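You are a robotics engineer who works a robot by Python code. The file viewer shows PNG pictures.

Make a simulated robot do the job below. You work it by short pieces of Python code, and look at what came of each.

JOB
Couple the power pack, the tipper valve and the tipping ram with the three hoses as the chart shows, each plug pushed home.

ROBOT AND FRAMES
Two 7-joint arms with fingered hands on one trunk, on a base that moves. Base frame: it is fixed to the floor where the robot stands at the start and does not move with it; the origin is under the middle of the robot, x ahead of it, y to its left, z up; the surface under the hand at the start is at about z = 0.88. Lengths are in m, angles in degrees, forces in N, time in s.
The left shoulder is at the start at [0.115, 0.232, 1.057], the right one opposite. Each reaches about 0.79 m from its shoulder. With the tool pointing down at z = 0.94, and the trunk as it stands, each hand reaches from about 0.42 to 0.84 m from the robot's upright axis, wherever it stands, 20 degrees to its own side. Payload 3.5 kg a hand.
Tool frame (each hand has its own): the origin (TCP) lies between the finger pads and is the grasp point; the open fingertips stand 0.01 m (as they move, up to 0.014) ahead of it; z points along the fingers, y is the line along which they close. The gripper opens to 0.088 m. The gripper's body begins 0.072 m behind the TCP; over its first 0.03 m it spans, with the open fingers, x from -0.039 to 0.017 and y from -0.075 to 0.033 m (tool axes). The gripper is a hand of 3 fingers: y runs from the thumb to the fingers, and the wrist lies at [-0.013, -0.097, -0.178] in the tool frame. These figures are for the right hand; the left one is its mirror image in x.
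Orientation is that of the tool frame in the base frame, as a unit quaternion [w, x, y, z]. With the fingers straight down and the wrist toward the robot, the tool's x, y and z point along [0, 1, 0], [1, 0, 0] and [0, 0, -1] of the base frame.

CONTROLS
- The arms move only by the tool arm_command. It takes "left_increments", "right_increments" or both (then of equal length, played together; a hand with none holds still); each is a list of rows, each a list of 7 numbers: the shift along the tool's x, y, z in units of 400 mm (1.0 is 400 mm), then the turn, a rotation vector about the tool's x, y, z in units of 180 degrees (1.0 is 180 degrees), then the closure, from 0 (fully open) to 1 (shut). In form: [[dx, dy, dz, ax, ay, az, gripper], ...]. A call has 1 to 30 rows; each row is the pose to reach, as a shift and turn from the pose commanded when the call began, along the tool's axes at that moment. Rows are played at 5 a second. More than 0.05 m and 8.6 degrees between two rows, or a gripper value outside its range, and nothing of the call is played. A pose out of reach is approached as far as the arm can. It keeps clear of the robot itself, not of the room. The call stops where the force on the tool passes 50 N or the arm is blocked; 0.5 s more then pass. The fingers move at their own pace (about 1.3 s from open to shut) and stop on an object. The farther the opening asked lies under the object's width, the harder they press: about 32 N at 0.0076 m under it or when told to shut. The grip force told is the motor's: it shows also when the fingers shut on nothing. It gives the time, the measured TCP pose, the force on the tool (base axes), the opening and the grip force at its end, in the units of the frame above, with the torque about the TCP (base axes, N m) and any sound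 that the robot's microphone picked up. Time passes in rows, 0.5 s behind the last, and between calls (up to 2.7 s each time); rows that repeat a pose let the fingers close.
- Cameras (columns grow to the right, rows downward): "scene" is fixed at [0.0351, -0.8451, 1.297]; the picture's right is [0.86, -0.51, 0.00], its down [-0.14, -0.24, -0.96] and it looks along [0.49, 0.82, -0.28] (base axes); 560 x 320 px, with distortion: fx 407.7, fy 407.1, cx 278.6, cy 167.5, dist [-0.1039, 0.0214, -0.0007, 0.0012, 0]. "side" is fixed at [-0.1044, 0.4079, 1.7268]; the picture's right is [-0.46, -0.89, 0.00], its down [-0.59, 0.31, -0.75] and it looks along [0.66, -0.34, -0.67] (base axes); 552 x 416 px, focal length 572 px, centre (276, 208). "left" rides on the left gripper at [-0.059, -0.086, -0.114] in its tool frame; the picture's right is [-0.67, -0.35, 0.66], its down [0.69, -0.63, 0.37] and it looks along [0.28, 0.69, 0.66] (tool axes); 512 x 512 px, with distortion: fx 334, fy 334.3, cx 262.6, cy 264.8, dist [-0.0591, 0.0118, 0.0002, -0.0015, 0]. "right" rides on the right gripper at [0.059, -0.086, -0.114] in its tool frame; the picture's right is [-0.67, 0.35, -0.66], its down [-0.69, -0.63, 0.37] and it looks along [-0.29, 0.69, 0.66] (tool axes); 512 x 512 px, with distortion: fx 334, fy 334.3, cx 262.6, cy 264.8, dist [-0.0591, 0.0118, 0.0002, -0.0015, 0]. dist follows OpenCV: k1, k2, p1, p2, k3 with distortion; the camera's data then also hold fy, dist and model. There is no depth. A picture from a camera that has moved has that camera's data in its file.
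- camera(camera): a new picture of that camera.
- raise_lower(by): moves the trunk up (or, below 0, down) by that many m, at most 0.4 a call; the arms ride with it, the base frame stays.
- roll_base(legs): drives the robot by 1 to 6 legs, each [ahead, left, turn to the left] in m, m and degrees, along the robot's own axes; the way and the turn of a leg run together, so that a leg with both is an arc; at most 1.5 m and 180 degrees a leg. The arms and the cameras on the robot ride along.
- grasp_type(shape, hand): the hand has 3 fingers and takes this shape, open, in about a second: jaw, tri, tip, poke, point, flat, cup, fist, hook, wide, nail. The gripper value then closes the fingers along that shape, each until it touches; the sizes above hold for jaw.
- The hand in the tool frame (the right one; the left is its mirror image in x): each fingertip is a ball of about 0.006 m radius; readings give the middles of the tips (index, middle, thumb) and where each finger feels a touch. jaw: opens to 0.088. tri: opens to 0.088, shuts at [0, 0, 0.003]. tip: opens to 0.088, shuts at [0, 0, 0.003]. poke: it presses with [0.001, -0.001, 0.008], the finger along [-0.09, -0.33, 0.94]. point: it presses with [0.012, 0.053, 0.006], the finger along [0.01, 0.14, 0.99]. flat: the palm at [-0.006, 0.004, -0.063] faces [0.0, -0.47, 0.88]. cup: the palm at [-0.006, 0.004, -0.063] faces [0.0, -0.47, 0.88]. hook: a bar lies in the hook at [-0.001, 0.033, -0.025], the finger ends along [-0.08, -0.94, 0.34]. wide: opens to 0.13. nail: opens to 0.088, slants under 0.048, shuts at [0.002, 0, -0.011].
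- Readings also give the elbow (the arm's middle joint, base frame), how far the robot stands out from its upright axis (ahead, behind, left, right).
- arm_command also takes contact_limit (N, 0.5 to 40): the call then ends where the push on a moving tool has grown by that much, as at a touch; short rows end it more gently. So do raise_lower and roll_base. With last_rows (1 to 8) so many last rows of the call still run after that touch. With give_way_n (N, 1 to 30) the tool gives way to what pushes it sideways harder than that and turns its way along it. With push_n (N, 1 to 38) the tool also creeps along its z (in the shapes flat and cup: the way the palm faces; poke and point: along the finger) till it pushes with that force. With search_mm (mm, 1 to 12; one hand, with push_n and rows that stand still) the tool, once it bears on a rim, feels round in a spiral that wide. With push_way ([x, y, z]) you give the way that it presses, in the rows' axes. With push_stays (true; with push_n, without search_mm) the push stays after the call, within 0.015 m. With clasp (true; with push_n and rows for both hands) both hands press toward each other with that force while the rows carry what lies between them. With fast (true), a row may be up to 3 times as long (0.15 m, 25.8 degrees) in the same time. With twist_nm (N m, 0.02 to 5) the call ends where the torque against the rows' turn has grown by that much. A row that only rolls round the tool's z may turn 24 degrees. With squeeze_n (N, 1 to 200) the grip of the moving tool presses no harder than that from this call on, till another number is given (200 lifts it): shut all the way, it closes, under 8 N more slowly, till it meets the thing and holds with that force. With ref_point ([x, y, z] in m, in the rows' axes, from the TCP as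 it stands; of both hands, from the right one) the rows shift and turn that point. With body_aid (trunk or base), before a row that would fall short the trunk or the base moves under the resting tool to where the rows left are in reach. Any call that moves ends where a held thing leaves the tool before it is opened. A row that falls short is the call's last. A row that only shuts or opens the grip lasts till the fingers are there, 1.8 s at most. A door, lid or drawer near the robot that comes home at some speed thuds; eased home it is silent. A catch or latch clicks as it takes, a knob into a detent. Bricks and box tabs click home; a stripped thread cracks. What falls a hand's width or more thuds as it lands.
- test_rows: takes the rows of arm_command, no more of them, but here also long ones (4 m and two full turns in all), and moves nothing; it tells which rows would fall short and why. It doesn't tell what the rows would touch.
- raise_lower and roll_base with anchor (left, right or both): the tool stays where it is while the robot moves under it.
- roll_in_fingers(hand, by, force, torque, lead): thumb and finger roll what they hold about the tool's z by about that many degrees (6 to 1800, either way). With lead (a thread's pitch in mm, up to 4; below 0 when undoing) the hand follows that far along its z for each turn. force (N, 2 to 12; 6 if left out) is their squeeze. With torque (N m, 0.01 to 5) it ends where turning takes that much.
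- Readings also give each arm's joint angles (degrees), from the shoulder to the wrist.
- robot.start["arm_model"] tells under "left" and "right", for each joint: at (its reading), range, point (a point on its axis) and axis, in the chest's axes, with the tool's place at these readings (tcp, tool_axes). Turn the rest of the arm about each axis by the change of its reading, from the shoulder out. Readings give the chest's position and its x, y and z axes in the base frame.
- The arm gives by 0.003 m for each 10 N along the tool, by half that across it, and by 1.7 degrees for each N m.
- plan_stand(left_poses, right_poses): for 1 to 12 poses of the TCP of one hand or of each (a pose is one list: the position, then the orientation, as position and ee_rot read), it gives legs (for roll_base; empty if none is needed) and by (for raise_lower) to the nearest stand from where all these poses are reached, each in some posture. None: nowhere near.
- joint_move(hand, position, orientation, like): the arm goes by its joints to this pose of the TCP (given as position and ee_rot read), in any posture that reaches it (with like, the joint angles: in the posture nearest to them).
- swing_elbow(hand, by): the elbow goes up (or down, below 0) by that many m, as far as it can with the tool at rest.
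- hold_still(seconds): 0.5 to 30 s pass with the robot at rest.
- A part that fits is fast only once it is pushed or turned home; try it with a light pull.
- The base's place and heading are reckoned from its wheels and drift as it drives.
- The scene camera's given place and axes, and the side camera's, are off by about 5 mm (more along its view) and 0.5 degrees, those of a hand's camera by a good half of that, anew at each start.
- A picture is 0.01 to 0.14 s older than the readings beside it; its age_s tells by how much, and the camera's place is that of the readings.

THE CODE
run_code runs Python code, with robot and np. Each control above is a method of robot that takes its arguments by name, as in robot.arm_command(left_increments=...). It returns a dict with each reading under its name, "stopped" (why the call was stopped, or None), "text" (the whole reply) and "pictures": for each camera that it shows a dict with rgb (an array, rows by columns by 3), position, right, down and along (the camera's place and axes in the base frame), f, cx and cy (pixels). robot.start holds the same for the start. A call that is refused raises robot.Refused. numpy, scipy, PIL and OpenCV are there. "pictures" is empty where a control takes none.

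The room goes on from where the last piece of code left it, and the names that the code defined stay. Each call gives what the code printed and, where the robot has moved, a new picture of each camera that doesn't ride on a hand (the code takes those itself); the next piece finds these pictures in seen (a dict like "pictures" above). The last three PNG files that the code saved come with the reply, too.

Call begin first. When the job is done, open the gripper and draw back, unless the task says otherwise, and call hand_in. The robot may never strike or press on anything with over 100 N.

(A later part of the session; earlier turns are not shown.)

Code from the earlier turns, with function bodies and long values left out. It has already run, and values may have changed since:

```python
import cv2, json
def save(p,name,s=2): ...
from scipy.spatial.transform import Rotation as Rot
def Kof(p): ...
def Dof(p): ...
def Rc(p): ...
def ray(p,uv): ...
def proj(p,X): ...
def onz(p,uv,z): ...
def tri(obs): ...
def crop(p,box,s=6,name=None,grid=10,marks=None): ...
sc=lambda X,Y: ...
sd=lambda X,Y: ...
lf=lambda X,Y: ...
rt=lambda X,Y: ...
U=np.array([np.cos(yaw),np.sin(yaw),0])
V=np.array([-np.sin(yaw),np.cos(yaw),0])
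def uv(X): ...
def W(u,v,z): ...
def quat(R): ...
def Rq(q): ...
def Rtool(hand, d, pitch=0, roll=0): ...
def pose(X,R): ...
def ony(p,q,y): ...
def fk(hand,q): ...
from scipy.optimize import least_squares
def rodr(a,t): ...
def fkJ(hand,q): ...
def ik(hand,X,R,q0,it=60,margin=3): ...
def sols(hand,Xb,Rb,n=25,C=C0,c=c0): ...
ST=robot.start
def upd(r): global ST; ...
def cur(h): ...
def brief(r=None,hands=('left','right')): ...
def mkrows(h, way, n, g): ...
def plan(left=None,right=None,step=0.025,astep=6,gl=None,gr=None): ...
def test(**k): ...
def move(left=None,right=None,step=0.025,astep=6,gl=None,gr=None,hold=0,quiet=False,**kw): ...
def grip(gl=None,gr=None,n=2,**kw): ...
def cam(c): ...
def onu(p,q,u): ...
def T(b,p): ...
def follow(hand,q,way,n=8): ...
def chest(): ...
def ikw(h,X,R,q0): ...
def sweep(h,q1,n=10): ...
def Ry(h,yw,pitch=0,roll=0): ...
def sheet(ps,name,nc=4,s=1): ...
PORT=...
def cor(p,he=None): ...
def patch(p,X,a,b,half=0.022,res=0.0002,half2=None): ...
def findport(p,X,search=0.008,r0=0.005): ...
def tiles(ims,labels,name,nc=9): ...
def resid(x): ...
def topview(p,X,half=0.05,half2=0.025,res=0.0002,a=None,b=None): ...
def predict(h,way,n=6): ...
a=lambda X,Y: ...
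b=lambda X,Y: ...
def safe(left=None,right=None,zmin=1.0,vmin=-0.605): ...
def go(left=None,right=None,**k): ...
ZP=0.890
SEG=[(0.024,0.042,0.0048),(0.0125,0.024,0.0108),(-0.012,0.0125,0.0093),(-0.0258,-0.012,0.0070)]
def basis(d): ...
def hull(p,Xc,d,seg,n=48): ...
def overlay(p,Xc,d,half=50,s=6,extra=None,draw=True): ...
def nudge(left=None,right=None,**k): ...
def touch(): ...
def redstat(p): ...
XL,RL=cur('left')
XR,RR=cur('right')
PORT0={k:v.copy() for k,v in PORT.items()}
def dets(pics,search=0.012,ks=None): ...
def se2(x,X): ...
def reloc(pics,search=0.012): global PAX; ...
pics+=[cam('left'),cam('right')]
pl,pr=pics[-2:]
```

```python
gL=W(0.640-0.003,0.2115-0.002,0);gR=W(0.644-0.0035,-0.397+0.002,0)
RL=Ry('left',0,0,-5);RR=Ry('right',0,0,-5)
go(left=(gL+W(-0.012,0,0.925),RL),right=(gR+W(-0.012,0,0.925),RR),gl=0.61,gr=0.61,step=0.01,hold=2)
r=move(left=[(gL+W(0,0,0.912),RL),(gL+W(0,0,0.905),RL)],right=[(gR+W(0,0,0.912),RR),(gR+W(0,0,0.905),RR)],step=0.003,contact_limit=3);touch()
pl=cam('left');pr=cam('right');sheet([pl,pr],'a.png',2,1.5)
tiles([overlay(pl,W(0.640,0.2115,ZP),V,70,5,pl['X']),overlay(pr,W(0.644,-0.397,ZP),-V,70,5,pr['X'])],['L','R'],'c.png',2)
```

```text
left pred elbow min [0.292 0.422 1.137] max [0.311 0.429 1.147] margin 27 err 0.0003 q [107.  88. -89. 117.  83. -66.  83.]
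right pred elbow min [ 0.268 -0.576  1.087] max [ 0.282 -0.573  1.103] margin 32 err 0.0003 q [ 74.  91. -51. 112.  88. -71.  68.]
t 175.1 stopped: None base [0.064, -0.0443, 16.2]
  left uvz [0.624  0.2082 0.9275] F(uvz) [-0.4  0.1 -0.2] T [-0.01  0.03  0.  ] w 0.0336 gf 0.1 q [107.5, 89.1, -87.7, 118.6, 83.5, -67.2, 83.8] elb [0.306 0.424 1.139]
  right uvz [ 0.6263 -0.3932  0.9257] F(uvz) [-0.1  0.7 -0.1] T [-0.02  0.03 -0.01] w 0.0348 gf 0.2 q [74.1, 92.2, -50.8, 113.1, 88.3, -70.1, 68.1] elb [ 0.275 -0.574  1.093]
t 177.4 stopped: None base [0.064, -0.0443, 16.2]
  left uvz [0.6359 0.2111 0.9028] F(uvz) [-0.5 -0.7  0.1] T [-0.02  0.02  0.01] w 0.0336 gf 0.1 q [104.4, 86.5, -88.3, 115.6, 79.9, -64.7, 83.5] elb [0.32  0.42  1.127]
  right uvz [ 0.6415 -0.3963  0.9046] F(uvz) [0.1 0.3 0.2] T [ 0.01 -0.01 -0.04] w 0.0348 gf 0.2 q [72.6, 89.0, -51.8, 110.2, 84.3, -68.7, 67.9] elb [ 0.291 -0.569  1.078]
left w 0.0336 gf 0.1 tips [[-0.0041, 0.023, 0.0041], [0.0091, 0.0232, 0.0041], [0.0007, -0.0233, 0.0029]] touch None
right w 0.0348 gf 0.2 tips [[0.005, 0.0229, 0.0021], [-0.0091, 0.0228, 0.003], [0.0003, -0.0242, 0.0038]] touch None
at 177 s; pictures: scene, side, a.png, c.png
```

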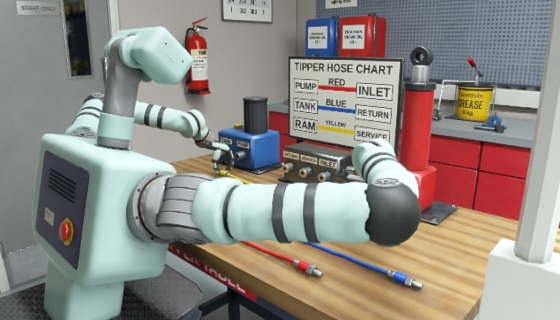

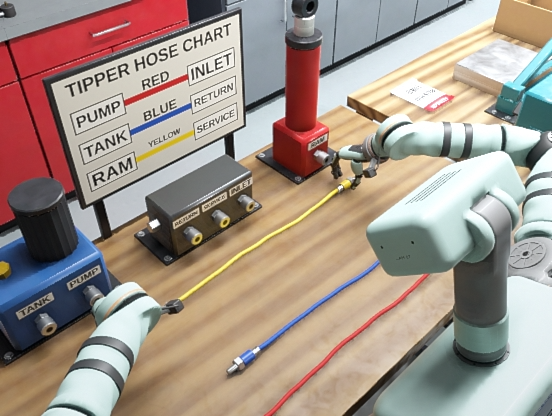

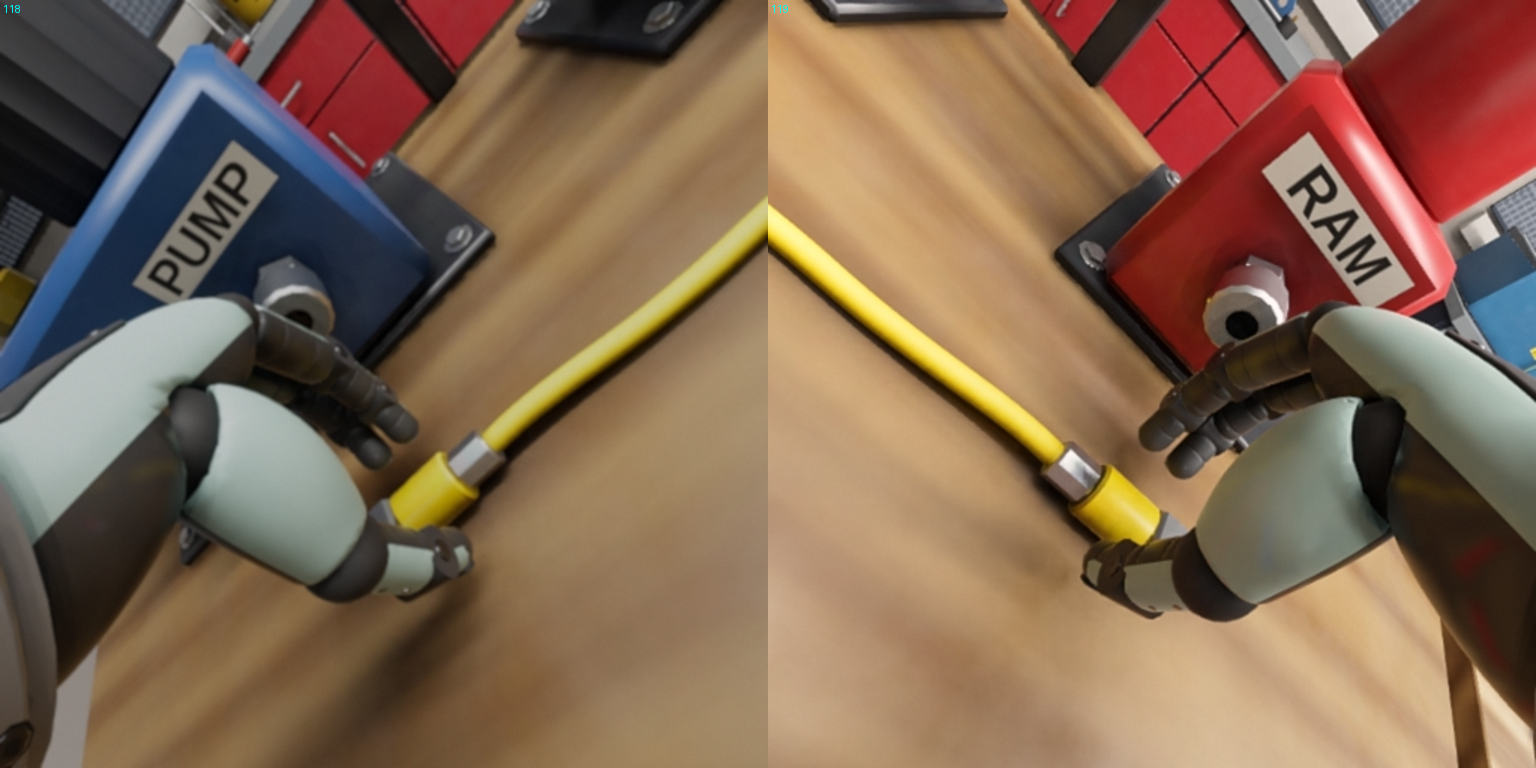

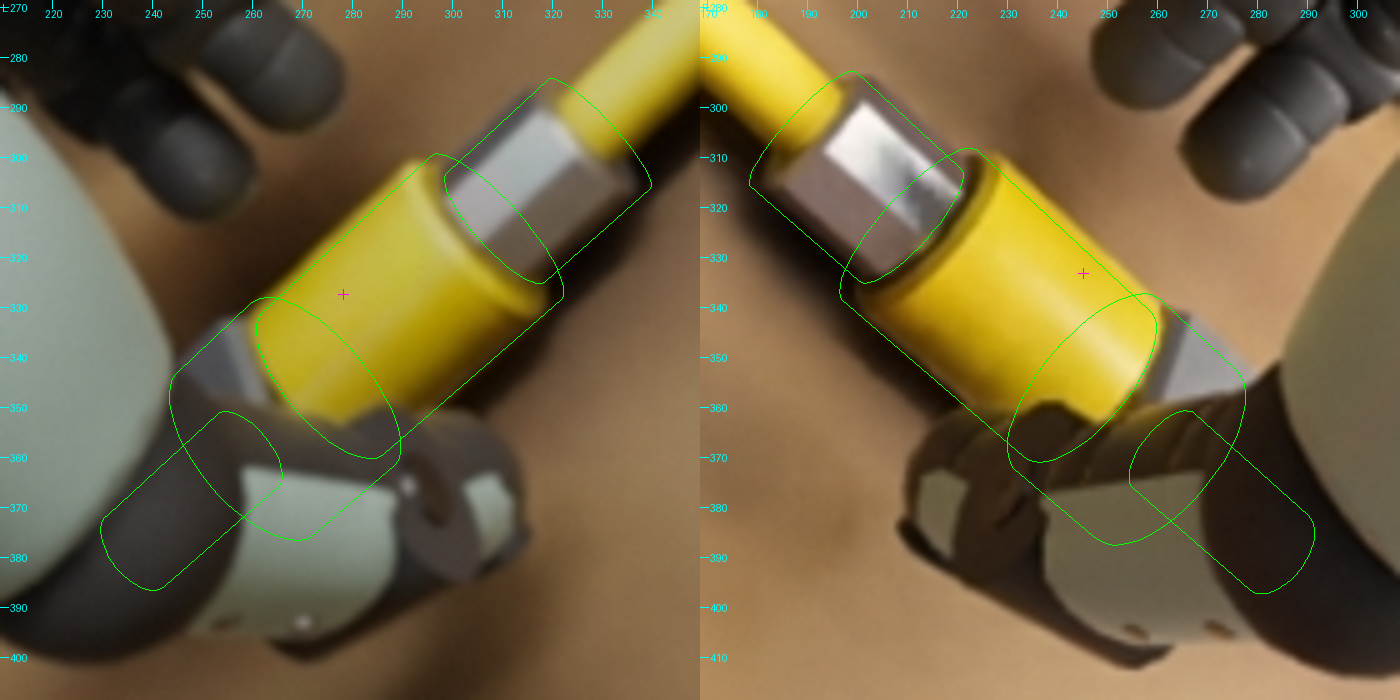

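```python
r=move(left=(W(0.6385,0.2105,0.893),RL),right=(W(0.6425,-0.396,0.893),RR),step=0.002,contact_limit=2.5);touch()
grip(gl=1,gr=1,n=4,squeeze_n=11);brief();touch()
nudge(left=(-0.004,-0.001,0.008),right=(-0.004,0.001,0.008),step=0.004,quiet=True)
XL,_=cur('left');XR,_=cur('right')
move(left=(XL+W(-0.05,-0.002,0.02),Ry('left',0)),right=(XR+W(-0.053,0.002,0.02),Ry('right',0)),step=0.008,hold=2);touch()
pl=cam('left');pr=cam('right');sheet([pl,pr],'a.png',2,1.5)
```

```text
t 179.1 stopped: None base [0.064, -0.0443, 16.2]
  left uvz [0.6407 0.2099 0.8933] F(uvz) [-1.5  0.5 -0.1] T [0.   0.01 0.01] w 0.0336 gf 0.1 q [103.1, 85.6, -88.4, 115.3, 77.4, -63.9, 85.0] elb [0.323 0.418 1.123]
  right uvz [ 0.6426 -0.396   0.8922] F(uvz) [0.2 0.  0.1] T [-0.    0.02  0.03] w 0.0348 gf 0.1 q [71.3, 88.4, -52.1, 110.2, 82.3, -67.5, 68.4] elb [ 0.289 -0.567  1.07 ]
left w 0.0336 gf 0.1 tips [[-0.0041, 0.023, 0.0041], [0.0091, 0.0232, 0.0041], [0.0004, -0.0242, 0.0014]] touch None
right w 0.0348 gf 0.1 tips [[0.005, 0.0229, 0.0021], [-0.0091, 0.0228, 0.003], [0.0003, -0.0242, 0.0038]] touch None
t 181.1 stopped: None base [0.064, -0.0443, 16.2]
  left uvz [0.6406 0.21   0.8929] F(uvz) [ 0.6 -0.5  0.4] T [-0.01 -0.04 -0.02] w 0.0139 gf 11.3 q [103.1, 85.6, -88.5, 115.3, 77.4, -63.9, 85.0] elb [0.323 0.418 1.123]
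  right uvz [ 0.6424 -0.3959  0.8919] F(uvz) [-0.1 -0.2  0.2] T [ 0.03 -0.02 -0.03] w 0.0156 gf 10.6 q [71.2, 88.4, -52.1, 110.3, 82.2, -67.4, 68.4] elb [ 0.29  -0.569  1.073]
left w 0.0139 gf 11.3 tips [[-0.0054, 0.0108, 0.0032], [0.01, 0.0125, 0.0032], [0.0004, -0.0161, 0.0019]] touch [[-0.0067, 0.0073, 0.0033], [0.0101, 0.0082, 0.003], [-0.0001, -0.0115, 0.0032]]
right w 0.0156 gf 10.6 tips [[0.0052, 0.0116, 0.0033], [-0.0102, 0.0117, 0.0029], [0.0001, -0.0147, 0.0021]] touch [[0.0054, 0.0077, 0.0031], [-0.0104, 0.0087, 0.0032], [-0.0003, -0.0106, 0.0028]]
t 184.5 stopped: None base [0.064, -0.0443, 16.2]
  left uvz [0.5848 0.2072 0.9213] F(uvz) [ 1.3  0.5 -0.7] T [ 0.01 -0.01 -0.04] w 0.0138 gf 11.1 q [107.7, 92.1, -86.9, 124.1, 89.6, -72.2, 85.4] elb [0.293 0.431 1.139]
  right uvz [ 0.5843 -0.3926  0.9201] F(uvz) [-0.1  0.5 -0.8] T [-0.01 -0.01 -0.06] w 0.0156 gf 11.3 q [73.2, 97.2, -50.4, 119.2, 94.8, -73.3, 70.1] elb [ 0.256 -0.577  1.103]
left w 0.0138 gf 11.1 tips [[-0.0054, 0.0108, 0.0032], [0.0094, 0.0108, 0.0033], [0.0004, -0.0161, 0.0019]] touch [[-0.0065, 0.008, 0.0027], [0.0103, 0.0075, 0.0026], [-0.0012, -0.0124, 0.0026]]
right w 0.0156 gf 11.3 tips [[0.0052, 0.0116, 0.0033], [-0.0102, 0.0117, 0.0029], [0.0001, -0.0147, 0.0021]] touch [[0.0048, 0.0084, 0.0032], [-0.0101, 0.0074, 0.0031], [-0.0003, -0.0098, 0.0019]]
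at 185 s; pictures: scene, side, a.png
```

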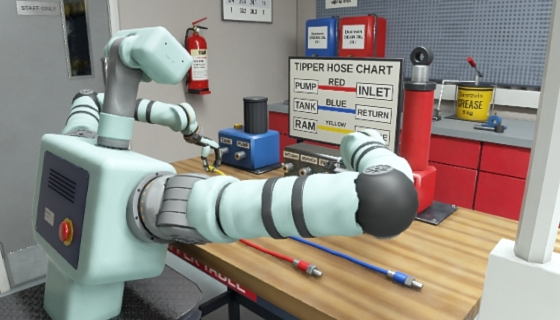

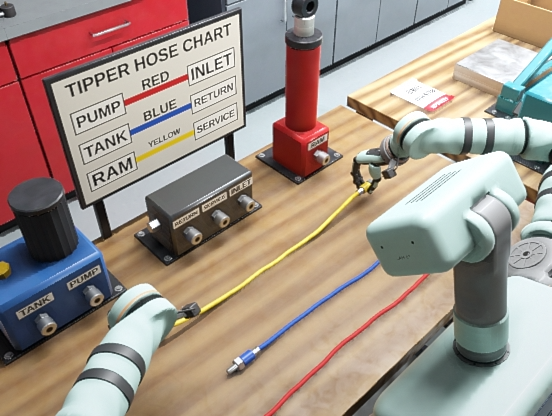

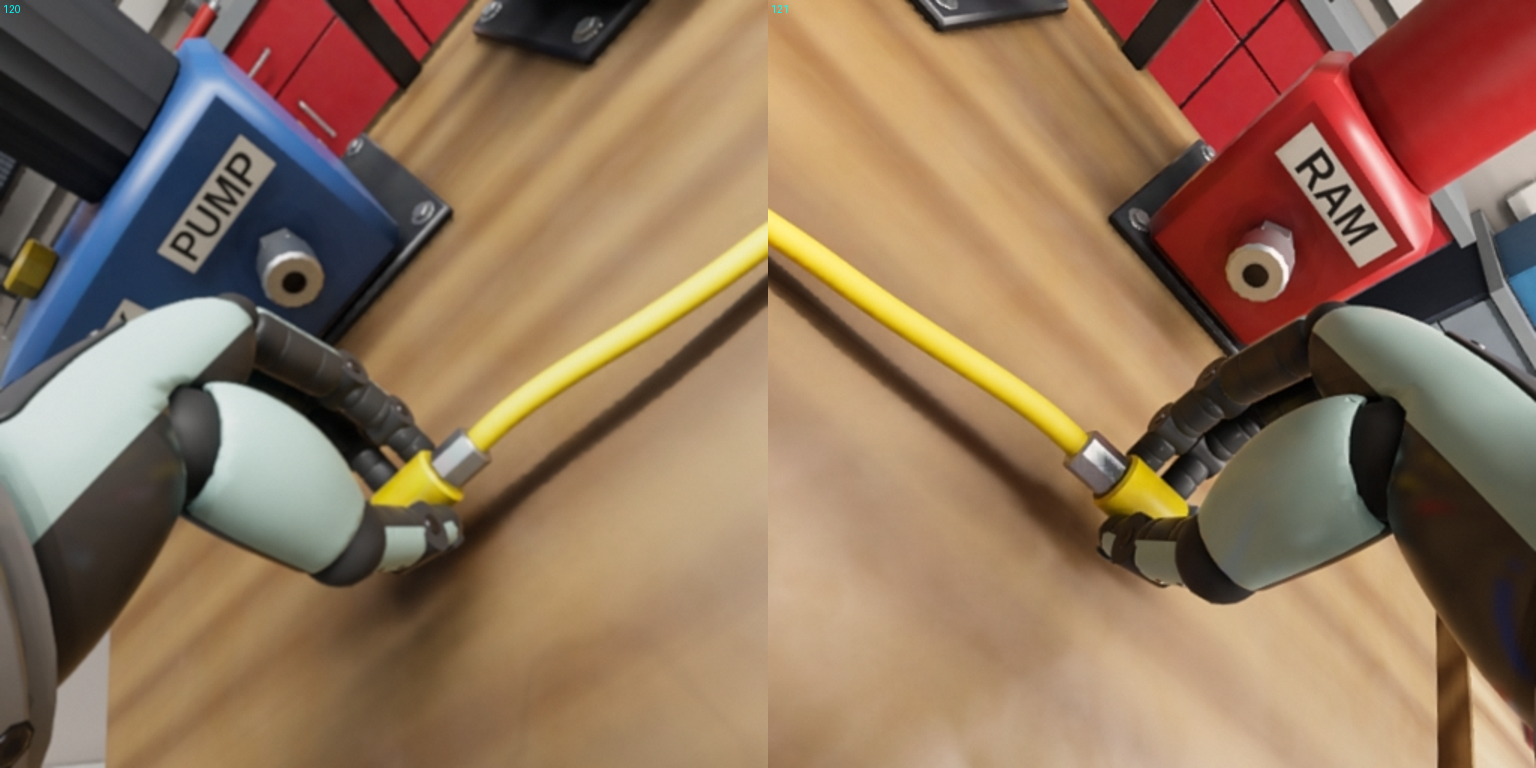

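```python
wl=[(W(0.60,0.17,0.96),Ry('left',30)),(W(0.61,0.075,0.96),Ry('left',60)),(W(0.615,-0.07,0.96),Ry('left',90))]
wr=[(W(0.60,-0.385,0.96),Ry('right',30)),(W(0.61,-0.385,0.96),Ry('right',60)),(W(0.615,-0.385,0.96),Ry('right',90))]
print(safe(wl,wr+[(W(0.67,-0.385,0.942),Ry('right',90))]));safe(wl+[(W(0.67,-0.085,0.942),Ry('left',90))])
go(left=wl[:2],right=wr[:2],step=0.012,astep=4,hold=2);touch()
pl=cam('left');pr=cam('right');sheet([pl,pr],'a.png',2,1.5)
```

```text
left pred elbow min [0.296 0.252 1.105] max [0.452 0.43  1.142] margin 22 err 0.0 q [108.  45. -72.  78. 140. -76. -14.]
right pred elbow min [ 0.258 -0.579  1.056] max [ 0.402 -0.481  1.102] margin 5 err 0.0 q [  89.   62.  -47.   50.  156. -121.  -36.]
True
left pred elbow min [0.296 0.196 1.088] max [0.464 0.43  1.142] margin 21 err 0.0 q [108.  34. -71.  56. 143. -83. -24.]
left pred elbow min [0.296 0.375 1.127] max [0.376 0.43  1.142] margin 22 err 0.0 q [106.  73. -76. 102. 127. -63.   8.]
right pred elbow min [ 0.258 -0.579  1.073] max [ 0.306 -0.562  1.102] margin 23 err 0.0 q [ 75.  85. -43.  90. 141. -86. -12.]
t 189.0 stopped: None base [0.064, -0.0443, 16.2]
  left uvz [0.6099 0.076  0.9593] F(uvz) [ 0.3  0.7 -0.8] T [ 0.01  0.03 -0.02] w 0.0118 gf 11.4 q [105.6, 73.3, -75.5, 102.5, 126.2, -63.7, 8.2] elb [0.376 0.377 1.127]
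  right uvz [ 0.6112 -0.3839  0.9611] F(uvz) [-0.3 -0.2  0.1] T [-0.01 -0.02 -0.01] w 0.0156 gf 11.0 q [75.6, 85.9, -43.6, 89.6, 142.2, -85.6, -12.9] elb [ 0.303 -0.561  1.083]
left w 0.0118 gf 11.4 tips [[-0.0041, 0.0111, 0.0045], [0.0099, 0.0113, 0.0039], [-0.0005, -0.0157, 0.003]] touch [[-0.0044, 0.0066, 0.0043], [0.0093, 0.007, 0.0034], [-0.0012, -0.012, 0.0037]]
right w 0.0156 gf 11.0 tips [[0.0052, 0.0116, 0.0033], [-0.0102, 0.0117, 0.0029], [0.0001, -0.0147, 0.0021]] touch [[0.0042, 0.0082, 0.0025], [-0.01, 0.0073, 0.0035], [-0.0004, -0.0109, 0.0033]]
at 189 s; pictures: scene, side, a.png
```

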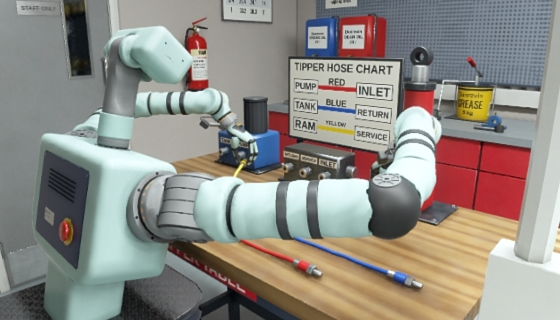

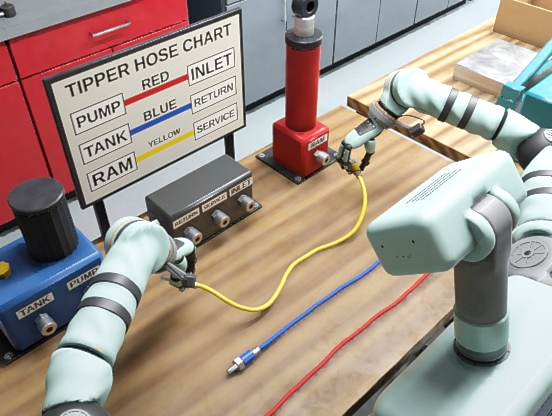

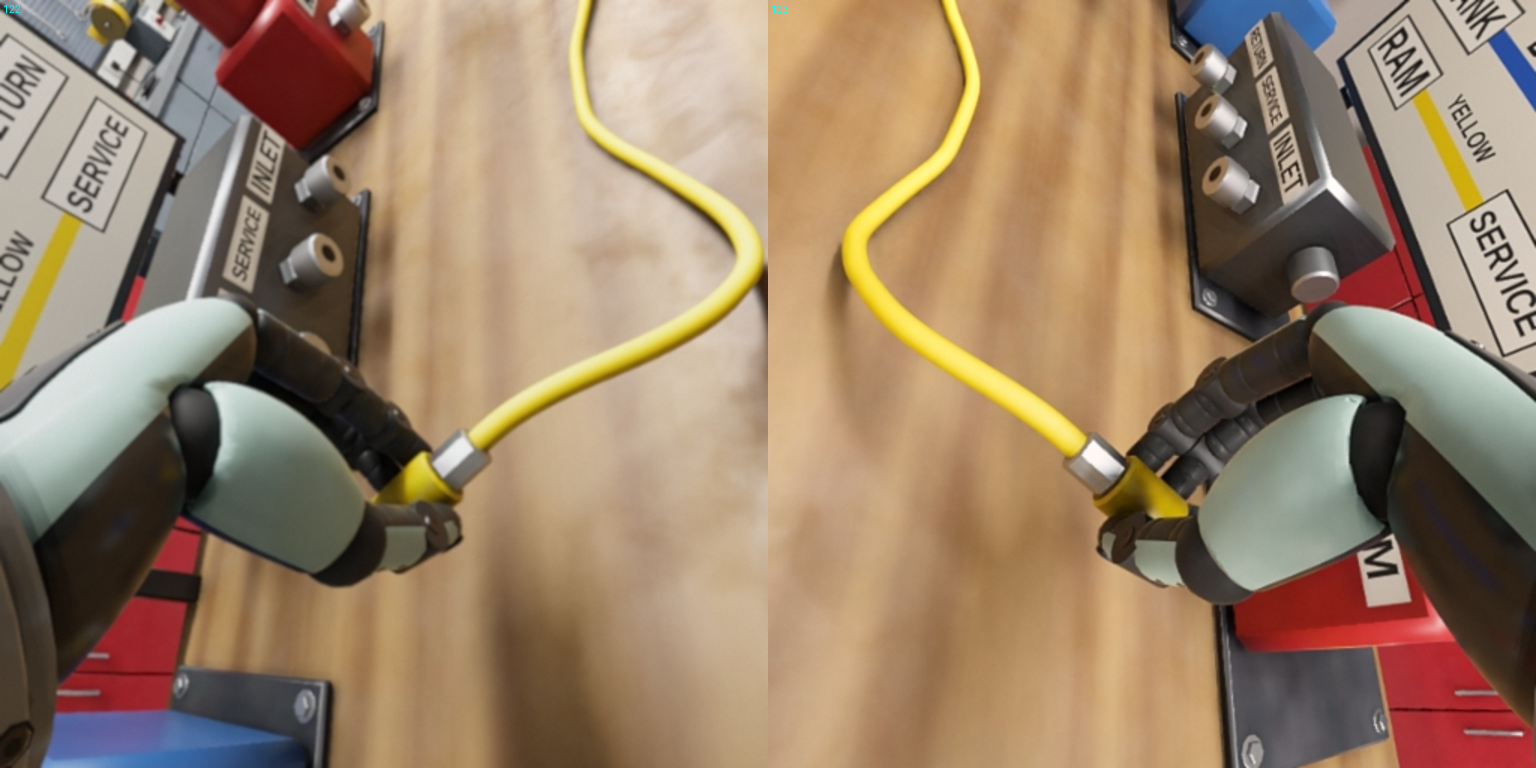

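```python
wl=[(W(0.57,0.04,1.04),Ry('left',70)),(W(0.55,-0.085,1.08),Ry('left',90)),(W(0.60,-0.085,1.0),Ry('left',90)),(W(0.62,-0.085,0.95),Ry('left',90))]
wr=[(W(0.57,-0.385,1.04),Ry('right',70)),(W(0.55,-0.385,1.08),Ry('right',90)),(W(0.60,-0.385,1.0),Ry('right',90)),(W(0.62,-0.385,0.95),Ry('right',90))]
safe(wl,wr)
```

```text
left pred elbow min [0.375 0.237 1.097] max [0.456 0.374 1.176] margin 15 err 0.0003 q [107.  42. -71.  76. 138. -76. -15.]
right pred elbow min [ 0.297 -0.563  1.013] max [ 0.371 -0.513  1.11 ] margin 3 err 0.0732 q [  73.   64.  -23.   70.  153. -130.  -18.]
at 189 s; pictures: none, as the robot has not moved
```

```python
wl=[(W(0.57,0.04,1.04),Ry('left',55)),(W(0.55,-0.07,1.08),Ry('left',55)),(W(0.59,-0.085,1.0),Ry('left',70)),(W(0.62,-0.085,0.95),Ry('left',90))]
wr=[(W(0.57,-0.385,1.04),Ry('right',50)),(W(0.55,-0.385,1.08),Ry('right',45)),(W(0.59,-0.385,1.0),Ry('right',65)),(W(0.62,-0.385,0.95),Ry('right',90))]
safe(wl,wr)
go(left=wl[:2],right=wr[:2],step=0.012,astep=4,hold=2);touch()
```

```text
left pred elbow min [0.367 0.237 1.09 ] max [0.457 0.375 1.211] margin 27 err 0.0001 q [106.  41. -69.  75. 137. -78. -13.]
right pred elbow min [ 0.256 -0.572  1.059] max [ 0.358 -0.528  1.133] margin 6 err 0.0002 q [  82.   73.  -45.   71.  158. -113.  -32.]
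left pred elbow min [0.367 0.281 1.133] max [0.402 0.375 1.211] margin 35 err 0.0001 q [129.  56. -78. 100. 127. -73.  41.]
right pred elbow min [ 0.256 -0.572  1.084] max [ 0.3   -0.564  1.133] margin 18 err 0.0002 q [ 89.  98. -42. 100. 146. -93.  15.]
t 194.2 stopped: None base [0.064, -0.0443, 16.2]
  left uvz [ 0.5511 -0.0726  1.078 ] F(uvz) [-0.1  0.  -0.4] T [ 0.02 -0.04 -0.03] w 0.0122 gf 10.4 q [129.2, 56.3, -78.3, 100.5, 126.5, -72.0, 42.3] elb [0.4   0.285 1.216]
  right uvz [ 0.5501 -0.3849  1.0816] F(uvz) [ 0.  -0.2 -0.8] T [-0.02 -0.03  0.  ] w 0.015 gf 10.8 q [87.3, 97.9, -41.1, 100.1, 145.8, -93.2, 14.8] elb [ 0.253 -0.573  1.137]
left w 0.0122 gf 10.4 tips [[-0.0041, 0.0111, 0.0045], [0.0094, 0.0112, 0.0031], [-0.0008, -0.0162, 0.0021]] touch [[-0.0041, 0.0068, 0.0041], [0.0092, 0.0074, 0.0025], [-0.0005, -0.0123, 0.0024]]
right w 0.015 gf 10.8 tips [[0.0052, 0.0116, 0.0033], [-0.0088, 0.0138, 0.0032], [0.0, -0.0142, 0.0026]] touch [[0.0052, 0.0088, 0.0037], [-0.0096, 0.0092, 0.0034], [-0.0001, -0.0105, 0.0024]]
at 194 s; pictures: scene, side
```

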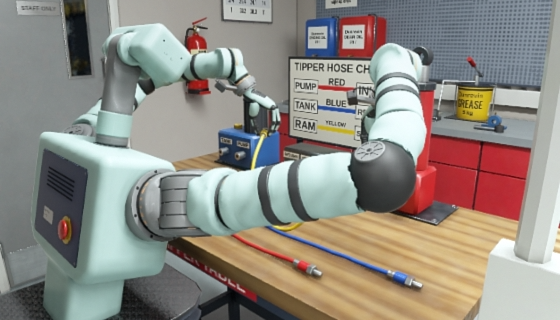

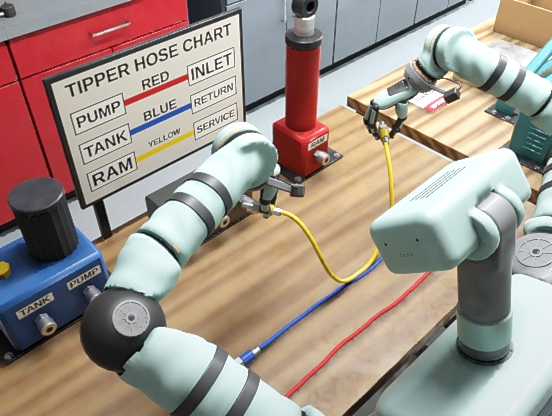

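```python
wl=[(W(0.61,-0.08,1.06),Ry('left',55)),(W(0.62,-0.085,1.0),Ry('left',70)),(W(0.625,-0.085,0.945),Ry('left',90))]
wr=[(W(0.61,-0.385,1.06),Ry('right',50)),(W(0.62,-0.385,1.0),Ry('right',65)),(W(0.625,-0.385,0.945),Ry('right',90))]
go(left=wl,right=wr,step=0.012,astep=4,hold=2);touch()
pl=cam('left');pr=cam('right');sheet([pl,pr],'a.png',2,1.5)
```

```text
left pred elbow min [0.406 0.233 1.088] max [0.457 0.275 1.21 ] margin 28 err 0.0003 q [104.  40. -68.  73. 136. -78. -15.]
right pred elbow min [ 0.266 -0.569  1.053] max [ 0.362 -0.522  1.131] margin 8 err 0.0002 q [  80.   71.  -43.   69.  156. -115.  -32.]
t 198.5 stopped: None base [0.064, -0.0443, 16.2]
  left uvz [ 0.6236 -0.0832  0.9479] F(uvz) [ 0.5 -0.1 -0.8] T [-0.03  0.01  0.01] w 0.0143 gf 11.5 q [105.2, 40.8, -68.5, 75.1, 137.1, -78.2, -13.6] elb [0.456 0.238 1.095]
  right uvz [ 0.624  -0.3864  0.943 ] F(uvz) [-0.  -0.4 -1. ] T [ 0.01 -0.01 -0.01] w 0.0151 gf 11.1 q [79.2, 72.0, -42.2, 70.5, 156.2, -113.9, -31.5] elb [ 0.358 -0.527  1.055]
left w 0.0143 gf 11.5 tips [[-0.0034, 0.0105, 0.0036], [0.0091, 0.012, 0.0039], [-0.0008, -0.0162, 0.0021]] touch [[-0.0036, 0.0069, 0.0033], [0.0088, 0.0074, 0.0031], [-0.0001, -0.0123, 0.002]]
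right w 0.0151 gf 11.1 tips [[0.0052, 0.0116, 0.0033], [-0.0088, 0.0138, 0.0032], [0.0015, -0.0139, 0.002]] touch [[0.006, 0.0095, 0.0033], [-0.0095, 0.0091, 0.0033], [0.0009, -0.0097, 0.0019]]
at 199 s; pictures: scene, side, a.png
```

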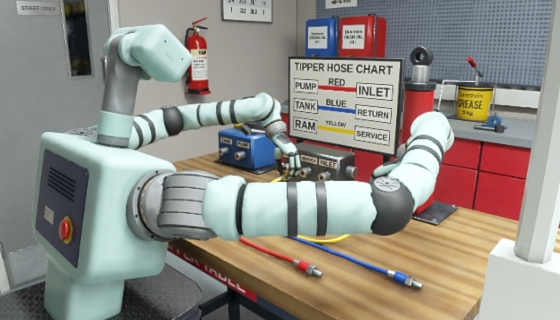

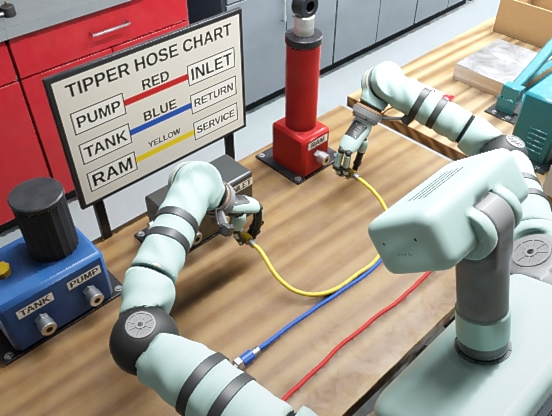

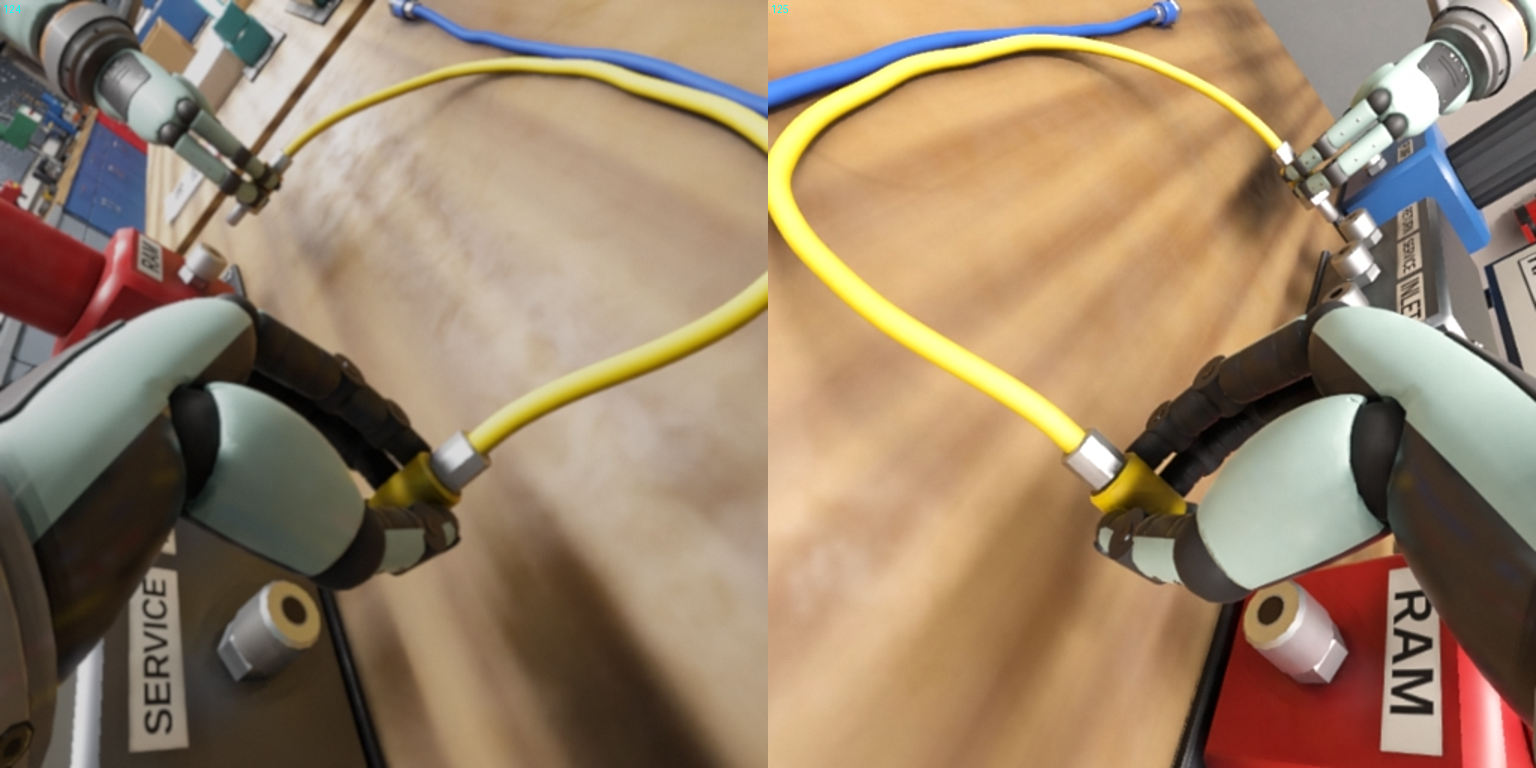

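```python
SG={'left':1,'right':-1}
def plugworld(h,par,XR=None):
    X,R=XR or cur(h);s=SG[h]
    c=X+R@np.array([s*par[0],par[1],par[2]])*1e-3
    d=R@np.array([s,np.tan(np.radians(par[3])),np.tan(np.radians(par[4]))]);return c,d/np.linalg.norm(d)
PAR={'left':np.array([1.5,-2.5,2.8,0,0.]),'right':np.array([1.5,-0.3,2.8,0,0.])}
def show(pl,pr,name='c.png',draw=True):
    ims=[]
    for h,own,oth in [('left',pl,pr),('right',pr,pl)]:
        c,d=plugworld(h,PAR[h],(own['X'],own['R']))
        ims+=[overlay(own,c,d,80,4,draw=draw),overlay(oth,c+0.01*d*0,d,40,8,draw=draw)]
    tiles(ims,['L own','L by right','R own','R by left'],name,2)
show(pl,pr);show(pl,pr,'b.png',False)
for h,p,k in [('left',pl,'SERVICE'),('right',pr,'RAM')]:
    d=findport(cor(p),PORT[k]);print(k,uv(d['X']),uv(PORT[k]),d['score'],d['r'],d['rms'])
```

```text
SERVICE [ 0.6939 -0.085   0.9422] [ 0.6939 -0.0844  0.942 ] 1.0402674674987793 0.00537980469461126 7.516835536556141e-05
RAM [ 0.6936 -0.3837  0.9415] [ 0.6936 -0.3843  0.9418] 1.0224469900131226 0.005545156624721438 5.90644994421521e-05
at 199 s; pictures: c.png, b.png
```

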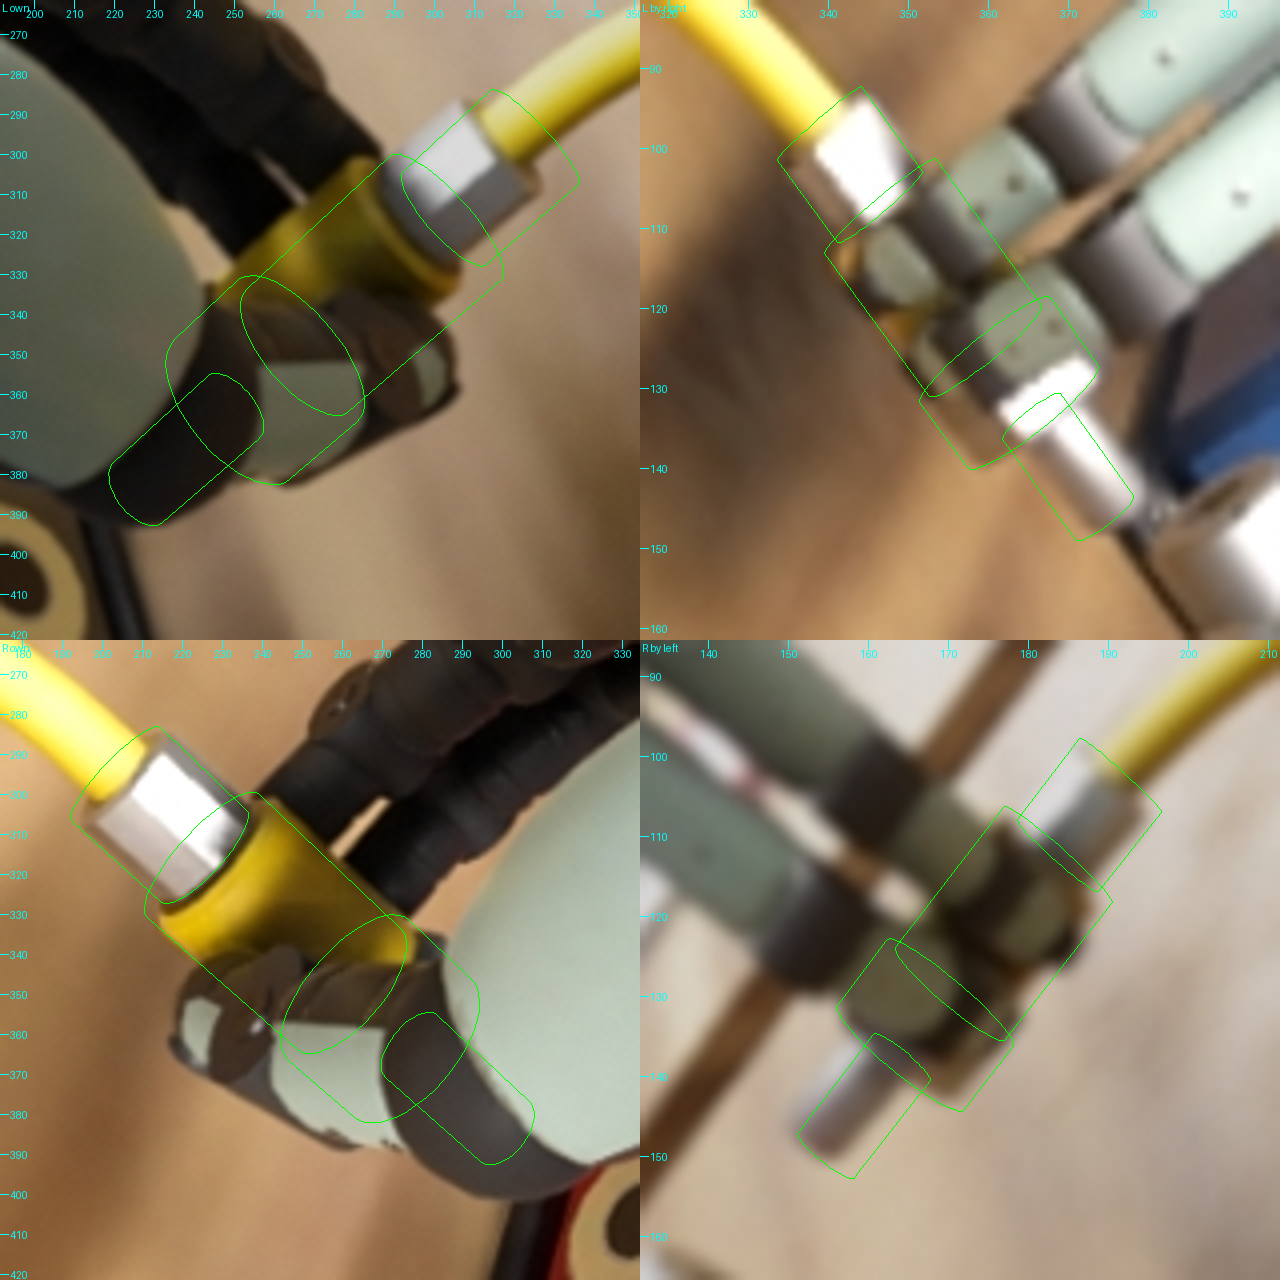

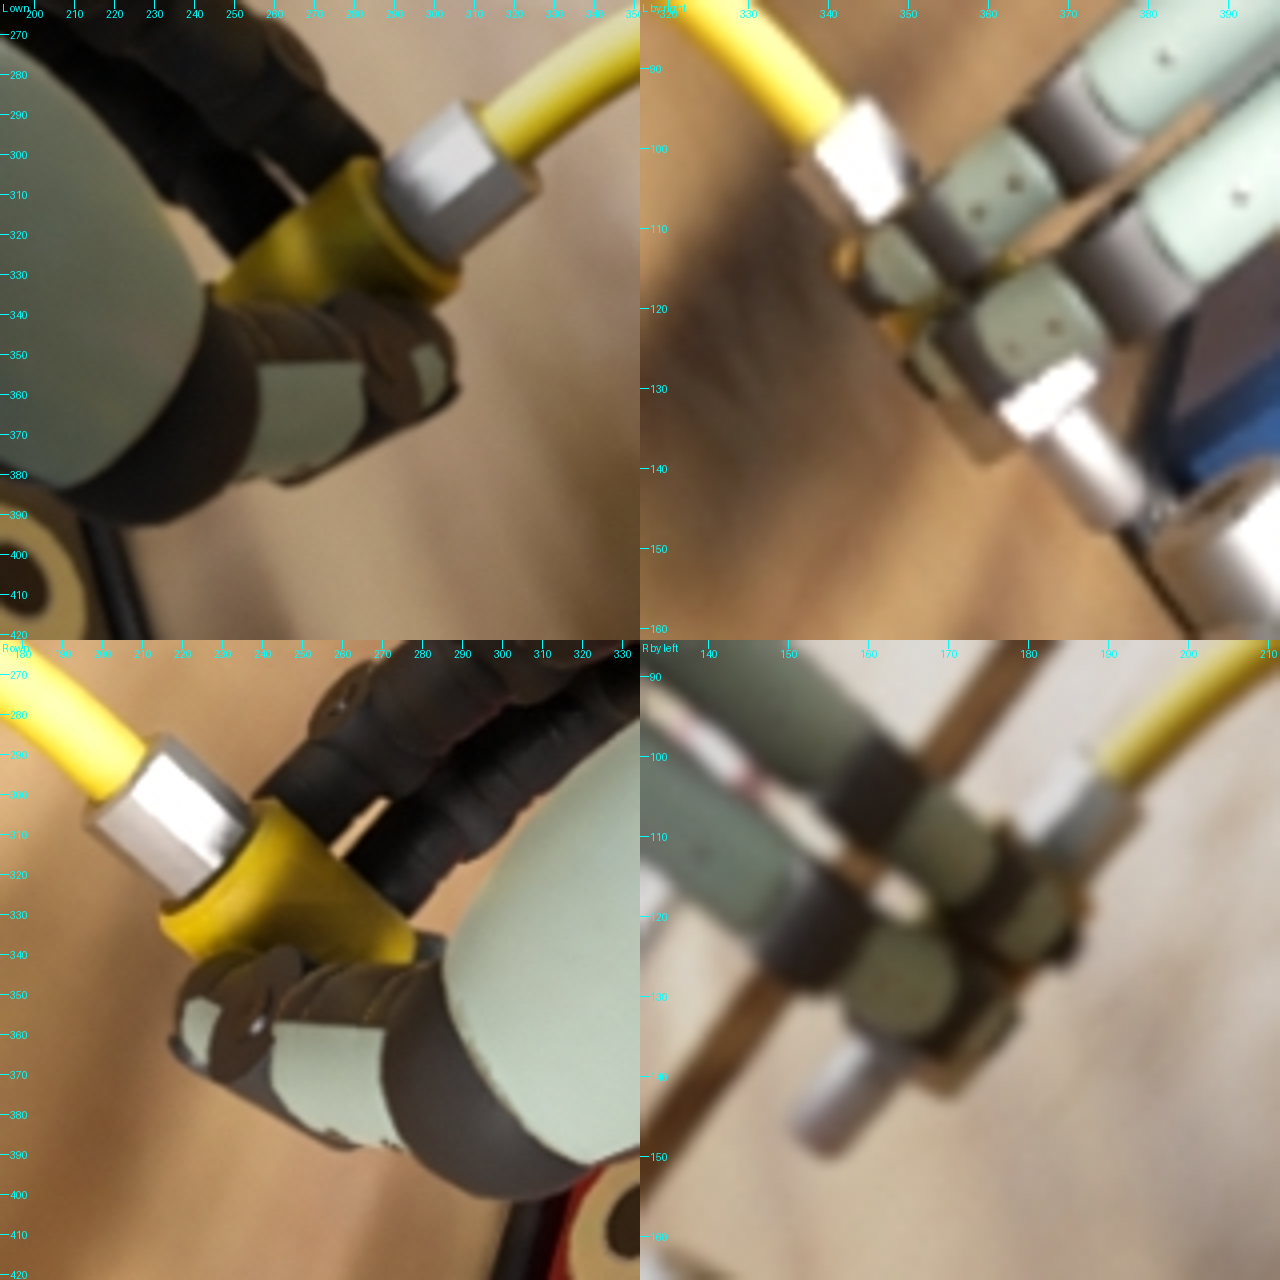

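```python
def origin(p,h,own,half):
    c,d=plugworld(h,PAR[h],(own['X'],own['R']));u=proj(cor(p),c+0.008*d);return np.array([int(u[0])-half,int(u[1])-half])
def fitplug(h,own,oth,sil,ctr_own,ctr_oth,yz=None):
    o1=origin(own,h,own,80);o2=origin(oth,h,own,40)
    f1=lambda q:o1+(np.array(q)%640)/4-.5;f2=lambda q:o2+(np.array(q)%640)/8-.5
    a,b=cor(own),cor(oth)
    if yz is None:
        t=np.array(ST[h+'_touch']);yz=((t[0]+t[1])/4+t[2]/2)[1:]*1e3
    def res(x):
        c,d=plugworld(h,x,(own['X'],own['R']));out=[]
        H=hull(a,c,d,SEG[2],120)
        for q in sil: out.append(cv2.pointPolygonTest(H,tuple(float(v) for v in f1(q)),True)/0.4+x[7]/0.4)
        for s,q in ctr_own: out+=list((proj(a,c+s*d)-f1(q))/1.0)
        for s,q in ctr_oth: out+=list((proj(b,c+s*d)+x[5:7]-f2(q))/0.4)
        out+=[(x[1]-yz[0])/0.8,(x[2]-yz[1])/1.2,x[5]/1.2,x[6]/1.2,x[7]/0.7]
        return np.array(out)
    f=least_squares(res,np.r_[PAR[h],0,0,0],diff_step=None,x_scale=1.0,jac=lambda x:np.array([(res(x+e*0.05)-res(x-e*0.05))/0.1 for e in np.eye(8)]).T)
    print(h,'par',f.x.round(2),'sd',np.sqrt(np.diag(np.linalg.inv(f.jac.T@f.jac))).round(2),'res',f.fun.round(1))
    return f.x[:5]
a=fitplug('left',pl,pr,[(352,160),(300,205),(228,278),(455,296),(367,156),(461,283)],[(-0.0258,(503,135))],[(-0.0258,(828,127)),(0.042,(1125,513)),(0.024,(1058,428))])
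b=fitplug('right',pr,pl,[(282,805),(340,865),(408,932),(163,925),(195,958),(268,798),(160,912)],[(-0.0258,(125,774))],[(-0.0258,(1112,780)),(0.042,(812,1143)),(0.024,(880,1055))])
PAR['left'],PAR['right']=a,b;show(pl,pr)
```

```text
left par [ 4.16 -1.33  0.26 -1.37 -1.23 -1.03 -0.2   0.22] sd [0.33 0.44 0.62 0.68 0.44 0.46 0.68 0.22] res [ 0.4 -1.6  0.4 -1.8  0.6  1.8 -0.9  0.2  1.4  1.6  0.7  1.3 -1.8 -2.9
  1.6 -1.9 -0.9 -0.2  0.3]
right par [ 3.09 -0.6   1.73 -2.38 -1.23  0.02 -0.47  0.25] sd [0.32 0.45 0.61 0.63 0.44 0.44 0.68 0.21] res [-0.6  0.4  0.   0.2 -1.2 -0.5  1.4  1.8  0.8 -0.   0.1 -1.5  0.9  1.5
 -0.9 -0.5 -0.7  0.  -0.4  0.4]
at 199 s; pictures: c.png
```

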